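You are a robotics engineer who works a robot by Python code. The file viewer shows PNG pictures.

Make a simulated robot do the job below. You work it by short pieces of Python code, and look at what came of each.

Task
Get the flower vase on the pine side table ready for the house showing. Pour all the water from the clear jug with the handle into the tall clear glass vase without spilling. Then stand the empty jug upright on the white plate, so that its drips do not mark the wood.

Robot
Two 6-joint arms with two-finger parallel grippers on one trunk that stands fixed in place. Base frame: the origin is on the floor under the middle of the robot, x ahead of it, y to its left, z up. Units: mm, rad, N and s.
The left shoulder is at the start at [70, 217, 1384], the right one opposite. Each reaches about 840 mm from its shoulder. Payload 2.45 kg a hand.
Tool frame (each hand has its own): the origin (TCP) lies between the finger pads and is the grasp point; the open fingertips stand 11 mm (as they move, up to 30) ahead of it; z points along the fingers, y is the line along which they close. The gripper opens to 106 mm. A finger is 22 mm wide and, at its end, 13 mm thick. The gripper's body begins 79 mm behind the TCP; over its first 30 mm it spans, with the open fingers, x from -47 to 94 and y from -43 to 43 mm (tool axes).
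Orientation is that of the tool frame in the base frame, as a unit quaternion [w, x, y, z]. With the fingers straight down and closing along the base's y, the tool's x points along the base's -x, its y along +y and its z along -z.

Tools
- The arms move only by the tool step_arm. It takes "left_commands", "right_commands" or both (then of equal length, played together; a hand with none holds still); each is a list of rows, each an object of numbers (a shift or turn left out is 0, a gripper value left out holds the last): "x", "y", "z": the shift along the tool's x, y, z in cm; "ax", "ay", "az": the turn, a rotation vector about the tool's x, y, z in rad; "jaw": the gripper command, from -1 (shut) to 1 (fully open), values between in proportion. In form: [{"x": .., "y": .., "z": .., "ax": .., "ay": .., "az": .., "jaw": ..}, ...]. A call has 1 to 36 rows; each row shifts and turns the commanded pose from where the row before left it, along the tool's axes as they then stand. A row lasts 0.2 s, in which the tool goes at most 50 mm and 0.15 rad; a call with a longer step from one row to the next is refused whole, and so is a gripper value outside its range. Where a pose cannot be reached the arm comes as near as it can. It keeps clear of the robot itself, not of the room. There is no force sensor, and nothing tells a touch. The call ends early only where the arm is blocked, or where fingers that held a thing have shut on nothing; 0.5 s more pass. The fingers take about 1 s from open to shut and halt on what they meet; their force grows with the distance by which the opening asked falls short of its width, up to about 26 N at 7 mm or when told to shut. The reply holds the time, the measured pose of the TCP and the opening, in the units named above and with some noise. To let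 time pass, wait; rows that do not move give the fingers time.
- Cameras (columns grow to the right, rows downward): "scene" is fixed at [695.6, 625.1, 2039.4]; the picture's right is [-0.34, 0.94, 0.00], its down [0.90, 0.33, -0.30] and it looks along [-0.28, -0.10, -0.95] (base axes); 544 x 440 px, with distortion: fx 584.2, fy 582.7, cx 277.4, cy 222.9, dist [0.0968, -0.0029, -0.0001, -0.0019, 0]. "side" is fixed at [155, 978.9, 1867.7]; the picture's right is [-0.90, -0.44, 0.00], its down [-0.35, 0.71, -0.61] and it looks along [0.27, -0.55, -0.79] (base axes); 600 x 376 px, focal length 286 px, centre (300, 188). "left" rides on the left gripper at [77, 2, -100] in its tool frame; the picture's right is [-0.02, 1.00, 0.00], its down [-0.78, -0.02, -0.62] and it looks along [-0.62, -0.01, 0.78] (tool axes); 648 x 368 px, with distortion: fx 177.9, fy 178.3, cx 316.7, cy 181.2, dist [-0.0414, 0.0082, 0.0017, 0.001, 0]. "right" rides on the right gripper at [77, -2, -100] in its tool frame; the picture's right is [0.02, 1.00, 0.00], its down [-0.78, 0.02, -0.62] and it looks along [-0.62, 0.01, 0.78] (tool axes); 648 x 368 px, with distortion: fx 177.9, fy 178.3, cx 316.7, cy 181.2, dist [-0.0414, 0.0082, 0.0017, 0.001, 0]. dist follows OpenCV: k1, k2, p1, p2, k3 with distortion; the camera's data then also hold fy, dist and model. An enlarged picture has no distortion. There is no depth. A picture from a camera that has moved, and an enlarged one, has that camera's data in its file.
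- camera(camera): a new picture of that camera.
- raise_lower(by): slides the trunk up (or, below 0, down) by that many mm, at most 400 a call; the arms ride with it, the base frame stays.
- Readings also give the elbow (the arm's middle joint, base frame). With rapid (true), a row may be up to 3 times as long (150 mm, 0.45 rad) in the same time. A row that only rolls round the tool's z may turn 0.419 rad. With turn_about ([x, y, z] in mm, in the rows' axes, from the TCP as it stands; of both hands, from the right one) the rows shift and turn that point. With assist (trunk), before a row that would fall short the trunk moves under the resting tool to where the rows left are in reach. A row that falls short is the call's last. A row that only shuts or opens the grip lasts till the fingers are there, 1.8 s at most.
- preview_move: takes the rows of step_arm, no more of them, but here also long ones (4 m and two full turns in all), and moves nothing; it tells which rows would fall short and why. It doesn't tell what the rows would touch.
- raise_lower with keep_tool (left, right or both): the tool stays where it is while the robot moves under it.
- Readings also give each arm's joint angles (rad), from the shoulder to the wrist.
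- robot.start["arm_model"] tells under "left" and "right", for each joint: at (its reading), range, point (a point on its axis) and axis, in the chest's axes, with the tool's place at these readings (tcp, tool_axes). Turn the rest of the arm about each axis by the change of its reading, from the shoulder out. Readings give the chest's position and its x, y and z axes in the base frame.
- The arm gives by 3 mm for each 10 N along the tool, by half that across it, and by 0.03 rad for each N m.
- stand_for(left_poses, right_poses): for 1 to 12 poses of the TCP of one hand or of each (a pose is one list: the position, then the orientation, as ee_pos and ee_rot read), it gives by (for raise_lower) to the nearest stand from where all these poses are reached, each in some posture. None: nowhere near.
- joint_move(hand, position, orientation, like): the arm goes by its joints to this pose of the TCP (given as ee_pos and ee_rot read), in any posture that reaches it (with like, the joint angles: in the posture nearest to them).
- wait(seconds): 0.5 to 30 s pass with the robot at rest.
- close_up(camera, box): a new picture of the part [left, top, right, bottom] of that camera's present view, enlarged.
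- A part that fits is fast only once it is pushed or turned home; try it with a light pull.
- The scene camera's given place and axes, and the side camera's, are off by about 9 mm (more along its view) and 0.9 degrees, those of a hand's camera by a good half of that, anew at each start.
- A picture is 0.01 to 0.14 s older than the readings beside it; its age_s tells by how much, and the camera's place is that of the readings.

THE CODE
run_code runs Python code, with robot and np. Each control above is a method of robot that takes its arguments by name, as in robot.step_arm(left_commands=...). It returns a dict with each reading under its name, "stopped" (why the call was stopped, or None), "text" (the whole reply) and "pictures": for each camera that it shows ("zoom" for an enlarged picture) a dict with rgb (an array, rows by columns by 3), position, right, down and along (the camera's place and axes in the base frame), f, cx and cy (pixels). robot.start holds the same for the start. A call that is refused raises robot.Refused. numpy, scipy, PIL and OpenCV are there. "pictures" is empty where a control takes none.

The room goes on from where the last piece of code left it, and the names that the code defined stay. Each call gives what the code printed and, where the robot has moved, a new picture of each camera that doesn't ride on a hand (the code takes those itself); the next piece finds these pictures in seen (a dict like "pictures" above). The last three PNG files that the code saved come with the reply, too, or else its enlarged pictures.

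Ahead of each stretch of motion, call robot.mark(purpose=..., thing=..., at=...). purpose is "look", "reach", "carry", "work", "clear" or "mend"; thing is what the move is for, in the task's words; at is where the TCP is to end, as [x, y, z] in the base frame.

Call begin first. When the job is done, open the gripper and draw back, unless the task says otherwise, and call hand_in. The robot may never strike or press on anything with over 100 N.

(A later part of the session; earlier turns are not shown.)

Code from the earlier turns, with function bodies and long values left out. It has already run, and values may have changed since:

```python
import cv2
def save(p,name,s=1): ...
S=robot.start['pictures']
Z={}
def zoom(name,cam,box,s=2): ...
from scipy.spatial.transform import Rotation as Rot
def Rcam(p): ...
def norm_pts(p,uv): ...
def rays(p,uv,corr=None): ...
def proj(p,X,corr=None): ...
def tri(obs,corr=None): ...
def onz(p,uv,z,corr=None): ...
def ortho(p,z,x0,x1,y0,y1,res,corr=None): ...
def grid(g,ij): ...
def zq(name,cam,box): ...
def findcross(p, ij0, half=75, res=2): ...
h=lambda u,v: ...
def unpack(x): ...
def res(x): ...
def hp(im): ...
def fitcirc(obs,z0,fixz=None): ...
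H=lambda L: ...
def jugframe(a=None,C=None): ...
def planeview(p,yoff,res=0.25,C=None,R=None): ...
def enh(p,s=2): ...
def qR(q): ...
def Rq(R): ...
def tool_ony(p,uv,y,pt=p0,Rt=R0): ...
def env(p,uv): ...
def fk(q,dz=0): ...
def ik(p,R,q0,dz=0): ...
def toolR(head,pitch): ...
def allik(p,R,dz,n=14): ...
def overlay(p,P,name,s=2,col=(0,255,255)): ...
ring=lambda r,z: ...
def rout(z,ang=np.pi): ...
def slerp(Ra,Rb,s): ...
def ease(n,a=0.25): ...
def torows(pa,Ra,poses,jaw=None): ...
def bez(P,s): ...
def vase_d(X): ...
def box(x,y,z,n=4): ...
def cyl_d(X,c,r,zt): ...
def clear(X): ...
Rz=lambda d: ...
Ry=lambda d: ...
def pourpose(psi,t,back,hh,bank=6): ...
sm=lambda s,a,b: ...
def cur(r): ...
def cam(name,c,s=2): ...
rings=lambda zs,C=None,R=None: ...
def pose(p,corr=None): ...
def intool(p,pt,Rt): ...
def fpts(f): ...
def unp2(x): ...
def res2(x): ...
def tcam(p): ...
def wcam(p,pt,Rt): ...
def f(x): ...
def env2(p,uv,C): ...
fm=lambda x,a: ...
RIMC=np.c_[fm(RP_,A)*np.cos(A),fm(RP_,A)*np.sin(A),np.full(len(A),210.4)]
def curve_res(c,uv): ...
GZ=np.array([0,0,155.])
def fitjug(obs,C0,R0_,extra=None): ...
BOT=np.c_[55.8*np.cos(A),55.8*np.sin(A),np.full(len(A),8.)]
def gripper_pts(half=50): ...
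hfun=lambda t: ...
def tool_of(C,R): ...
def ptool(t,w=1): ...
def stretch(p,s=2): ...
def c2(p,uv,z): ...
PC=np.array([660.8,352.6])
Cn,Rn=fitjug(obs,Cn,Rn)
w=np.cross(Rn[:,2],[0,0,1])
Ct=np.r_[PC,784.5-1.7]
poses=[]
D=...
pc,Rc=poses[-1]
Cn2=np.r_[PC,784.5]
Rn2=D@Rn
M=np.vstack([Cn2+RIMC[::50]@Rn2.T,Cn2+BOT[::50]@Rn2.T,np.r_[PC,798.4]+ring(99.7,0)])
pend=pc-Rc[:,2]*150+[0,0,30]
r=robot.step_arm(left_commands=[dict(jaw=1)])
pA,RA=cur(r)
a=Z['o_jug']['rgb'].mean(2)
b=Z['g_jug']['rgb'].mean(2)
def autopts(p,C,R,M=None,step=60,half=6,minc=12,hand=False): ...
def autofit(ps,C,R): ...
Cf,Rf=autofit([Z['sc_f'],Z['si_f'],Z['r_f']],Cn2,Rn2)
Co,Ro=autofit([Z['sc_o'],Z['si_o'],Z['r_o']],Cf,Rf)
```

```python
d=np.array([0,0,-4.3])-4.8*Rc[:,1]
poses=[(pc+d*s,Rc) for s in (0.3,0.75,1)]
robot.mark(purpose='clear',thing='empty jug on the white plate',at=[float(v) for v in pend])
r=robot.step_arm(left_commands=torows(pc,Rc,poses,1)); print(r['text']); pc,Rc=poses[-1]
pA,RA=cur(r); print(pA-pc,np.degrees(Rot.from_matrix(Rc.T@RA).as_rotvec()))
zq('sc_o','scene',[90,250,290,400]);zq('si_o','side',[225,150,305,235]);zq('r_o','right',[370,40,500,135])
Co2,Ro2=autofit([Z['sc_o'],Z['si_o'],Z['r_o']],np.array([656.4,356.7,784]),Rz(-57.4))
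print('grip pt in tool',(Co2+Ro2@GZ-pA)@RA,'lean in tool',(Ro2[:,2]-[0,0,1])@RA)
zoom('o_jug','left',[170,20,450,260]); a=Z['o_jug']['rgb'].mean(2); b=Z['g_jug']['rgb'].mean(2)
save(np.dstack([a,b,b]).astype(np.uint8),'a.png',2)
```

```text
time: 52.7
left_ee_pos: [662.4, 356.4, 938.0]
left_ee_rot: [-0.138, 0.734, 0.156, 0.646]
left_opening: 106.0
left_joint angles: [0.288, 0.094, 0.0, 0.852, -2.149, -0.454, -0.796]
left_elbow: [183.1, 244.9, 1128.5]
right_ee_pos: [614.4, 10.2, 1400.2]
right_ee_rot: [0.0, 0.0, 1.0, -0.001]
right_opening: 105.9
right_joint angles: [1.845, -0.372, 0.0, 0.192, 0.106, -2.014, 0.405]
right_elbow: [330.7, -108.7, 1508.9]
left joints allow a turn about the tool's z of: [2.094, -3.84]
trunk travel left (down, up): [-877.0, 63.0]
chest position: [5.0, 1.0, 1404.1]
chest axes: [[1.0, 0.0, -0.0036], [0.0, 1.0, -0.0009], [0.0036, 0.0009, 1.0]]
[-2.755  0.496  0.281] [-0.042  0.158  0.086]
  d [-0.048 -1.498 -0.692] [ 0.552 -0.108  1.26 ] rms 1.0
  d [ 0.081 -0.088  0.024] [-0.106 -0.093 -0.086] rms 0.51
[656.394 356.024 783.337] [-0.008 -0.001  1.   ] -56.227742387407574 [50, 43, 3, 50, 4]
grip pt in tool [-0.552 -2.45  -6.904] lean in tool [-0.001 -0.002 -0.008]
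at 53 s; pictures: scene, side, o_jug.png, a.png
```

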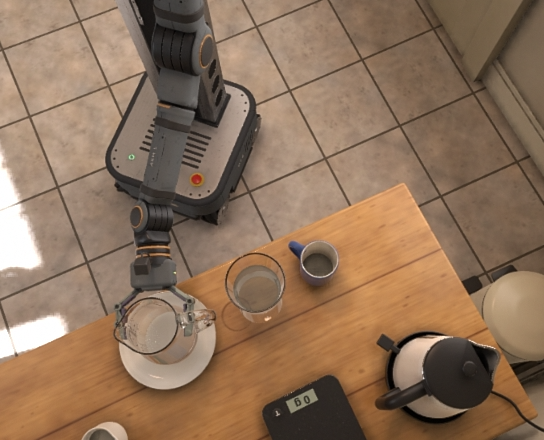

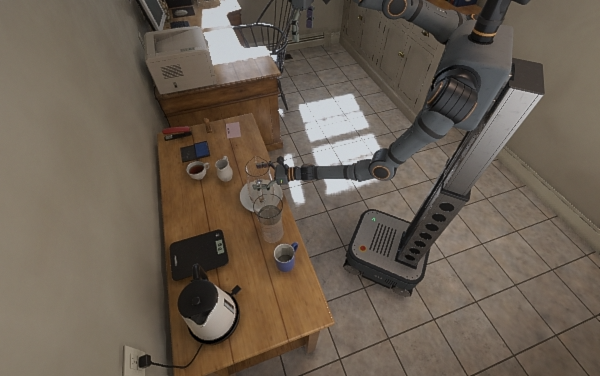

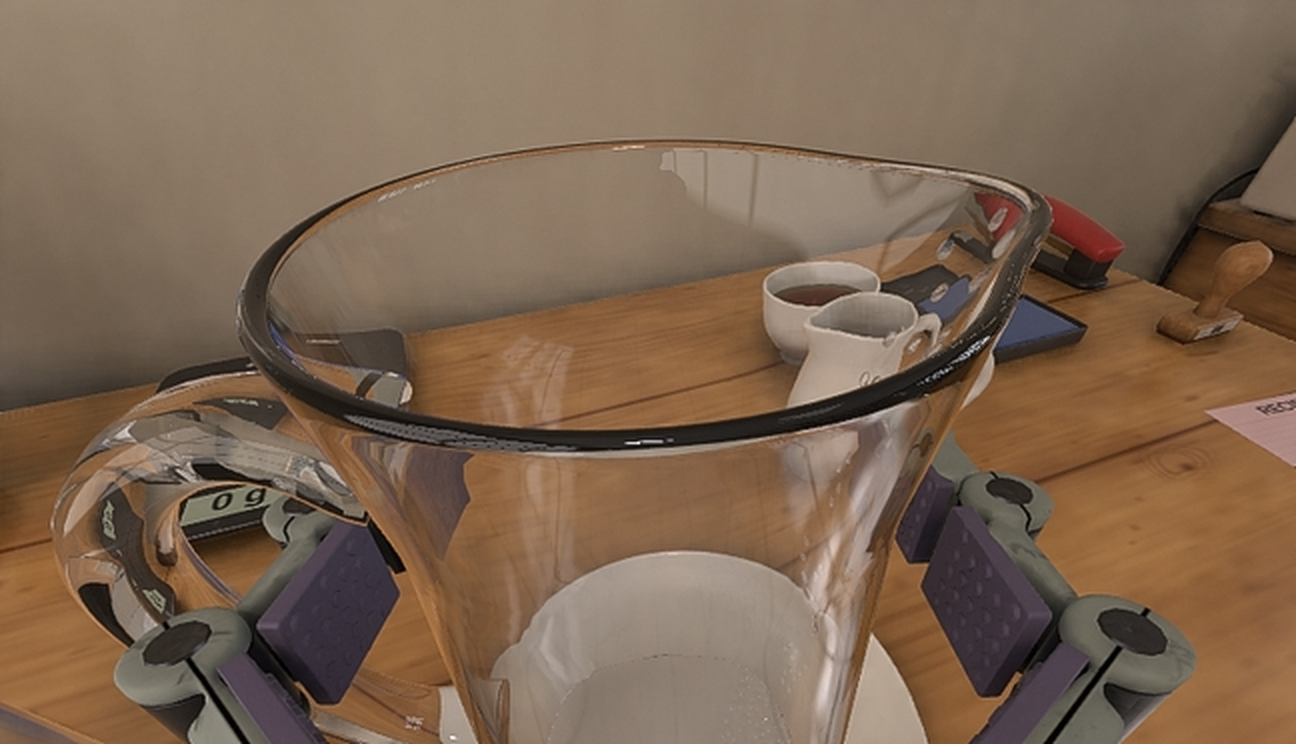

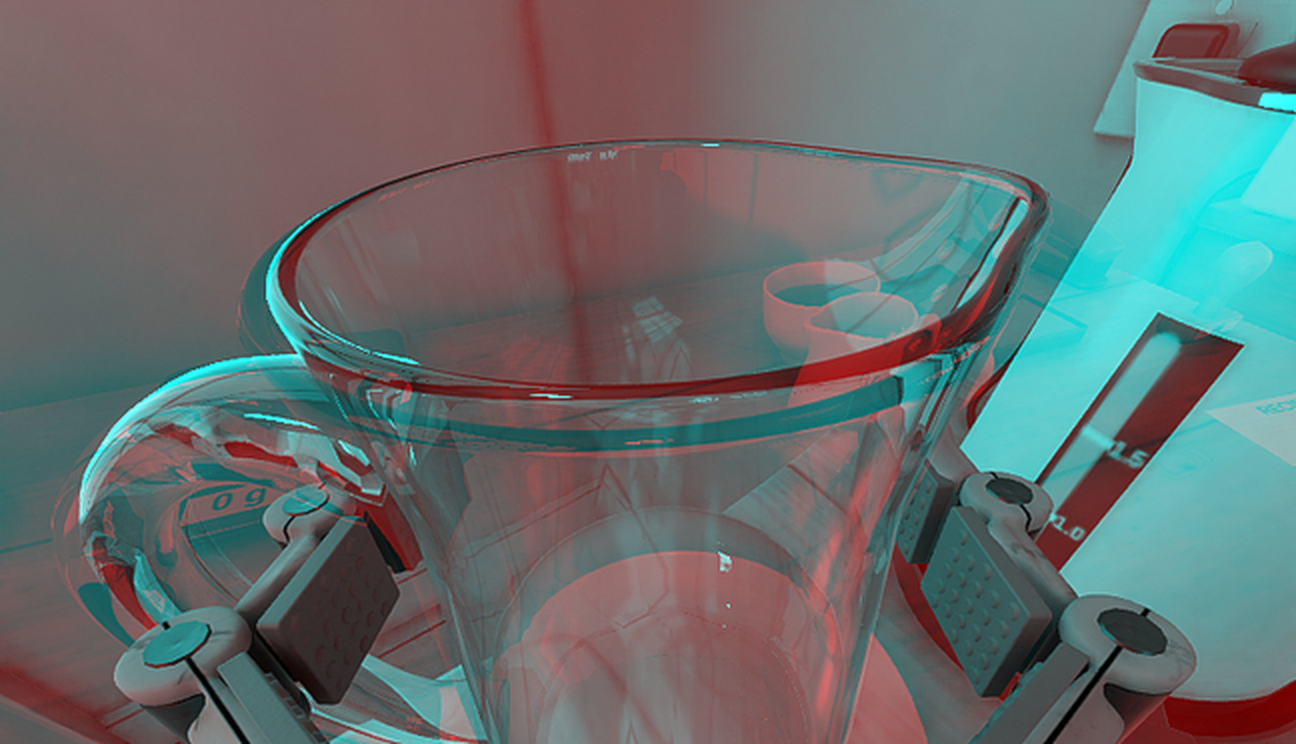

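```python
back=[0.6,2.5,7,14,23,35,51,72,96,119,137,147,150]; ys=[-0.9,-1.7]+[-1.9]*11
poses=[(pc+Rc@np.array([-0.3,y,-b])+[0,0,35*sm(b,45,150)],Rc) for b,y in zip(back,ys)]
print([clear(p+gripper_pts(53)@R.T)['vase'] for p,R in poses])
rows=torows(pc,Rc,poses,1); t_=robot.preview_move(left_commands=rows)['text']; print(t_)
assert 'every row is in reach' in t_
robot.mark(purpose='clear',thing='empty jug on the white plate',at=[float(v) for v in poses[-1][0]])
r=robot.step_arm(left_commands=rows); print(r['text']); pc,Rc=poses[-1]
zq('sc_z','scene',[90,250,290,400]);zq('si_z','side',[225,150,305,235]);zq('r_z','right',[370,40,500,135])
autofit([Z['sc_z'],Z['si_z'],Z['r_z']],Co2,Ro2)
zoom('z_h','left',[60,30,500,300]); zoom('z_sc','scene',[95,200,400,440])
cam('sc_end','scene',0); cam('si_end','side',0)
d1=cv2.absdiff(Z['sc_end']['rgb'],S['scene']['rgb']); d2=cv2.absdiff(Z['si_end']['rgb'],S['side']['rgb'])
save(np.clip(np.hstack([d1[64:],d2]).astype(int)*2,0,255).astype(np.uint8),'d.png',1.3)
```

```text
[64, 63, 62, 62, 62, 62, 63, 64, 69, 73, 78, 82, 83]
every row is in reach
time: 55.9
left_ee_pos: [527.8, 297.2, 992.5]
left_ee_rot: [-0.138, 0.736, 0.156, 0.644]
left_opening: 106.0
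left_joint angles: [-0.281, -0.024, 0.0, 1.669, -1.688, -0.415, -1.414]
left_elbow: [15.3, 207.0, 1109.7]
right_ee_pos: [613.9, 9.8, 1399.8]
right_ee_rot: [0.0, 0.0, 1.0, -0.001]
right_opening: 105.9
right_joint angles: [1.843, -0.372, 0.0, 0.192, 0.106, -2.014, 0.405]
right_elbow: [330.7, -108.7, 1508.9]
left joints allow a turn about the tool's z of: [1.571, -4.363]
trunk travel left (down, up): [-877.0, 63.0]
chest position: [5.6, 1.2, 1405.2]
chest axes: [[1.0, 0.0, -0.003], [0.0, 1.0, -0.0009], [0.003, 0.0009, 1.0]]
  d [-0.215 -0.119 -0.03 ] [-0.094  0.177  0.237] rms 1.05
  d [ 0.069 -0.018 -0.   ] [-0.03  -0.06   0.007] rms 0.58
[655.745 356.145 783.301] [-0.006 -0.002  1.   ] -55.98269155105403 [50, 47, 3, 50, 6]
at 56 s; pictures: scene, side, z_h.png, z_sc.png, d.png
```

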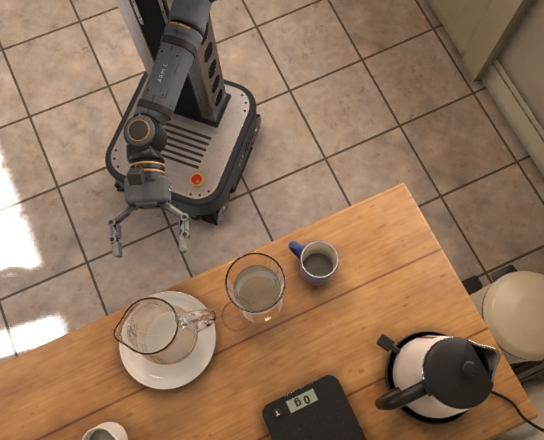

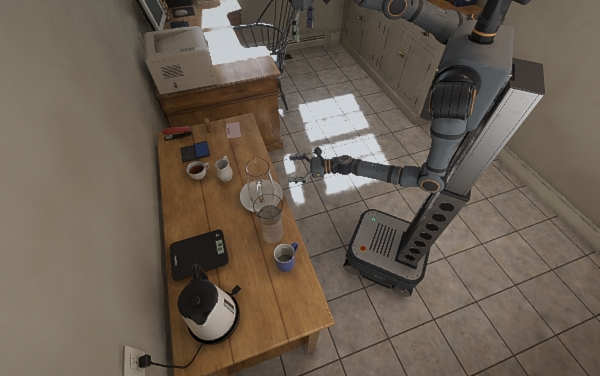

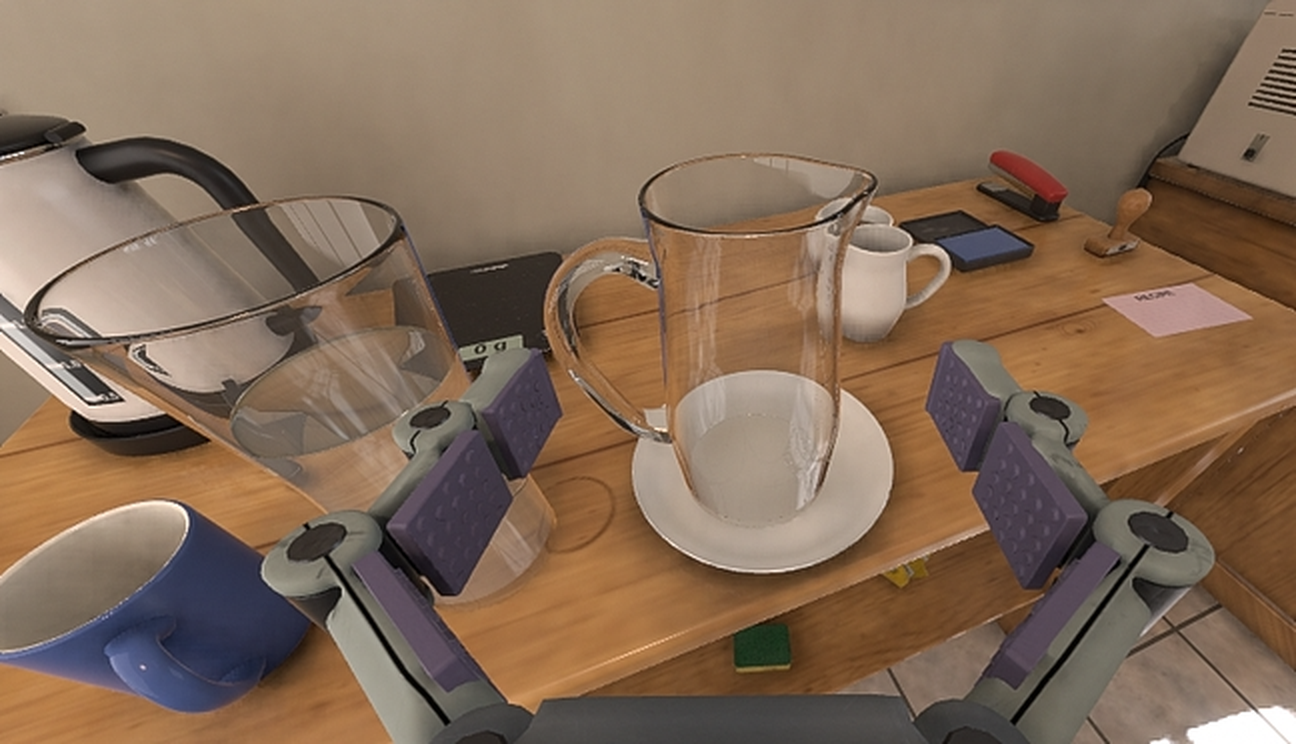

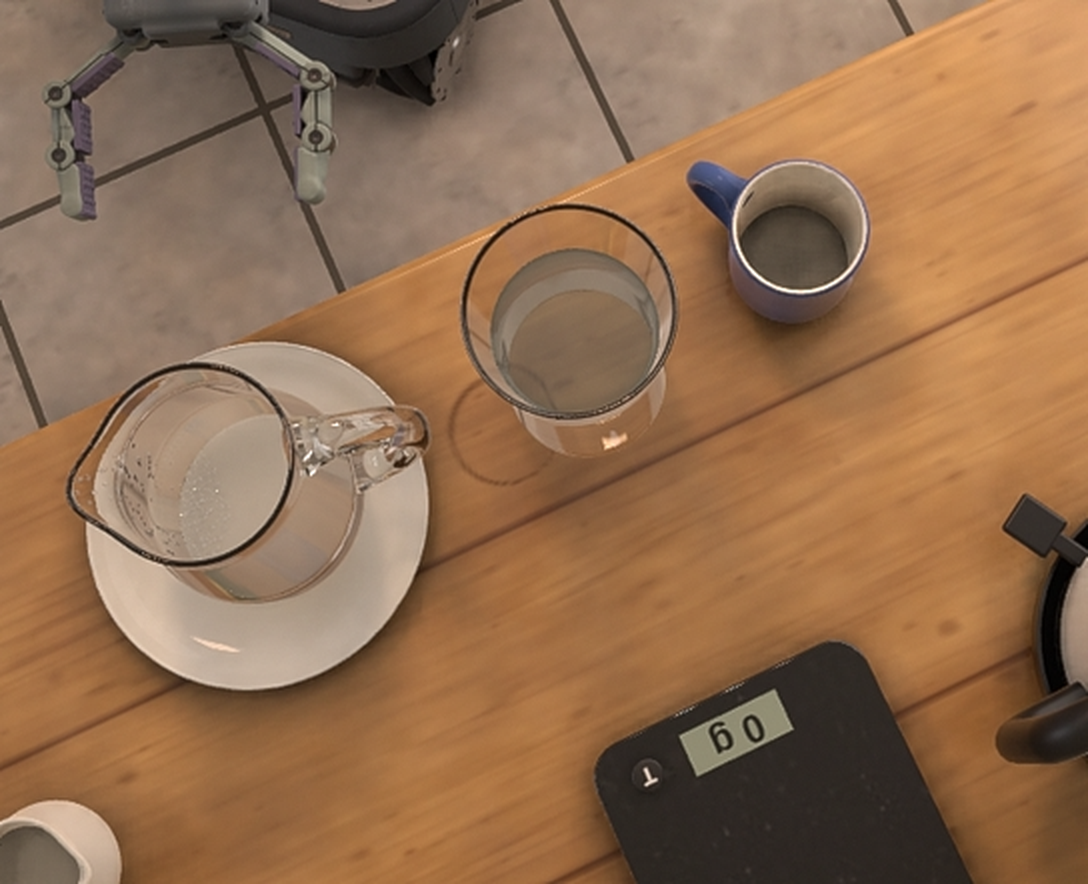

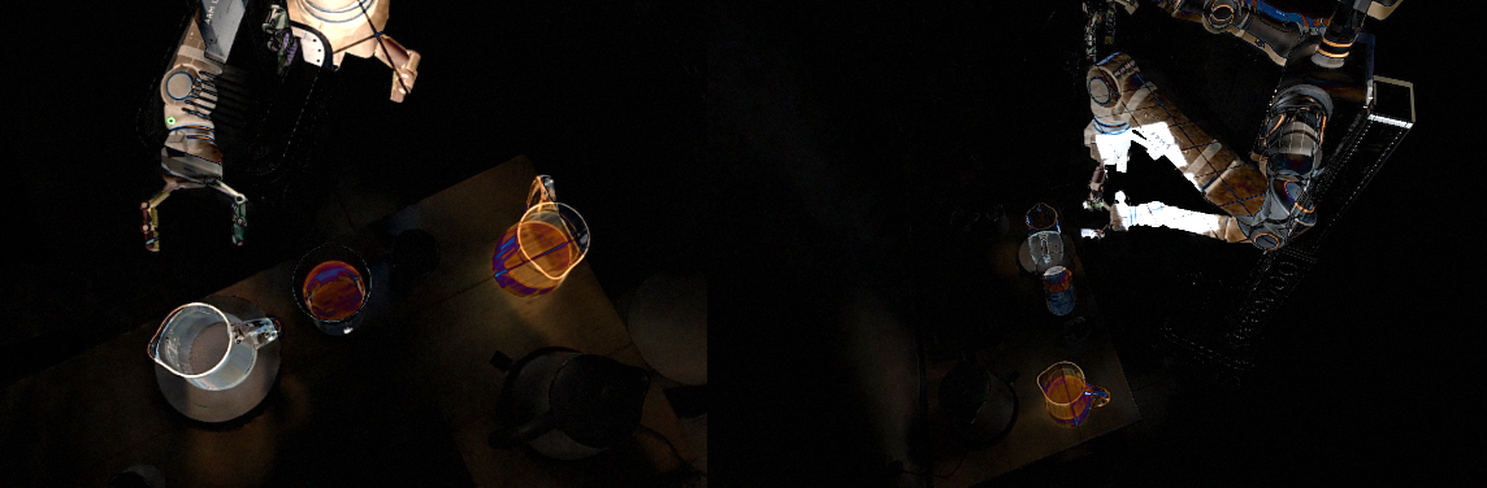

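Request:
hand_in()

```text
Handed in.
```

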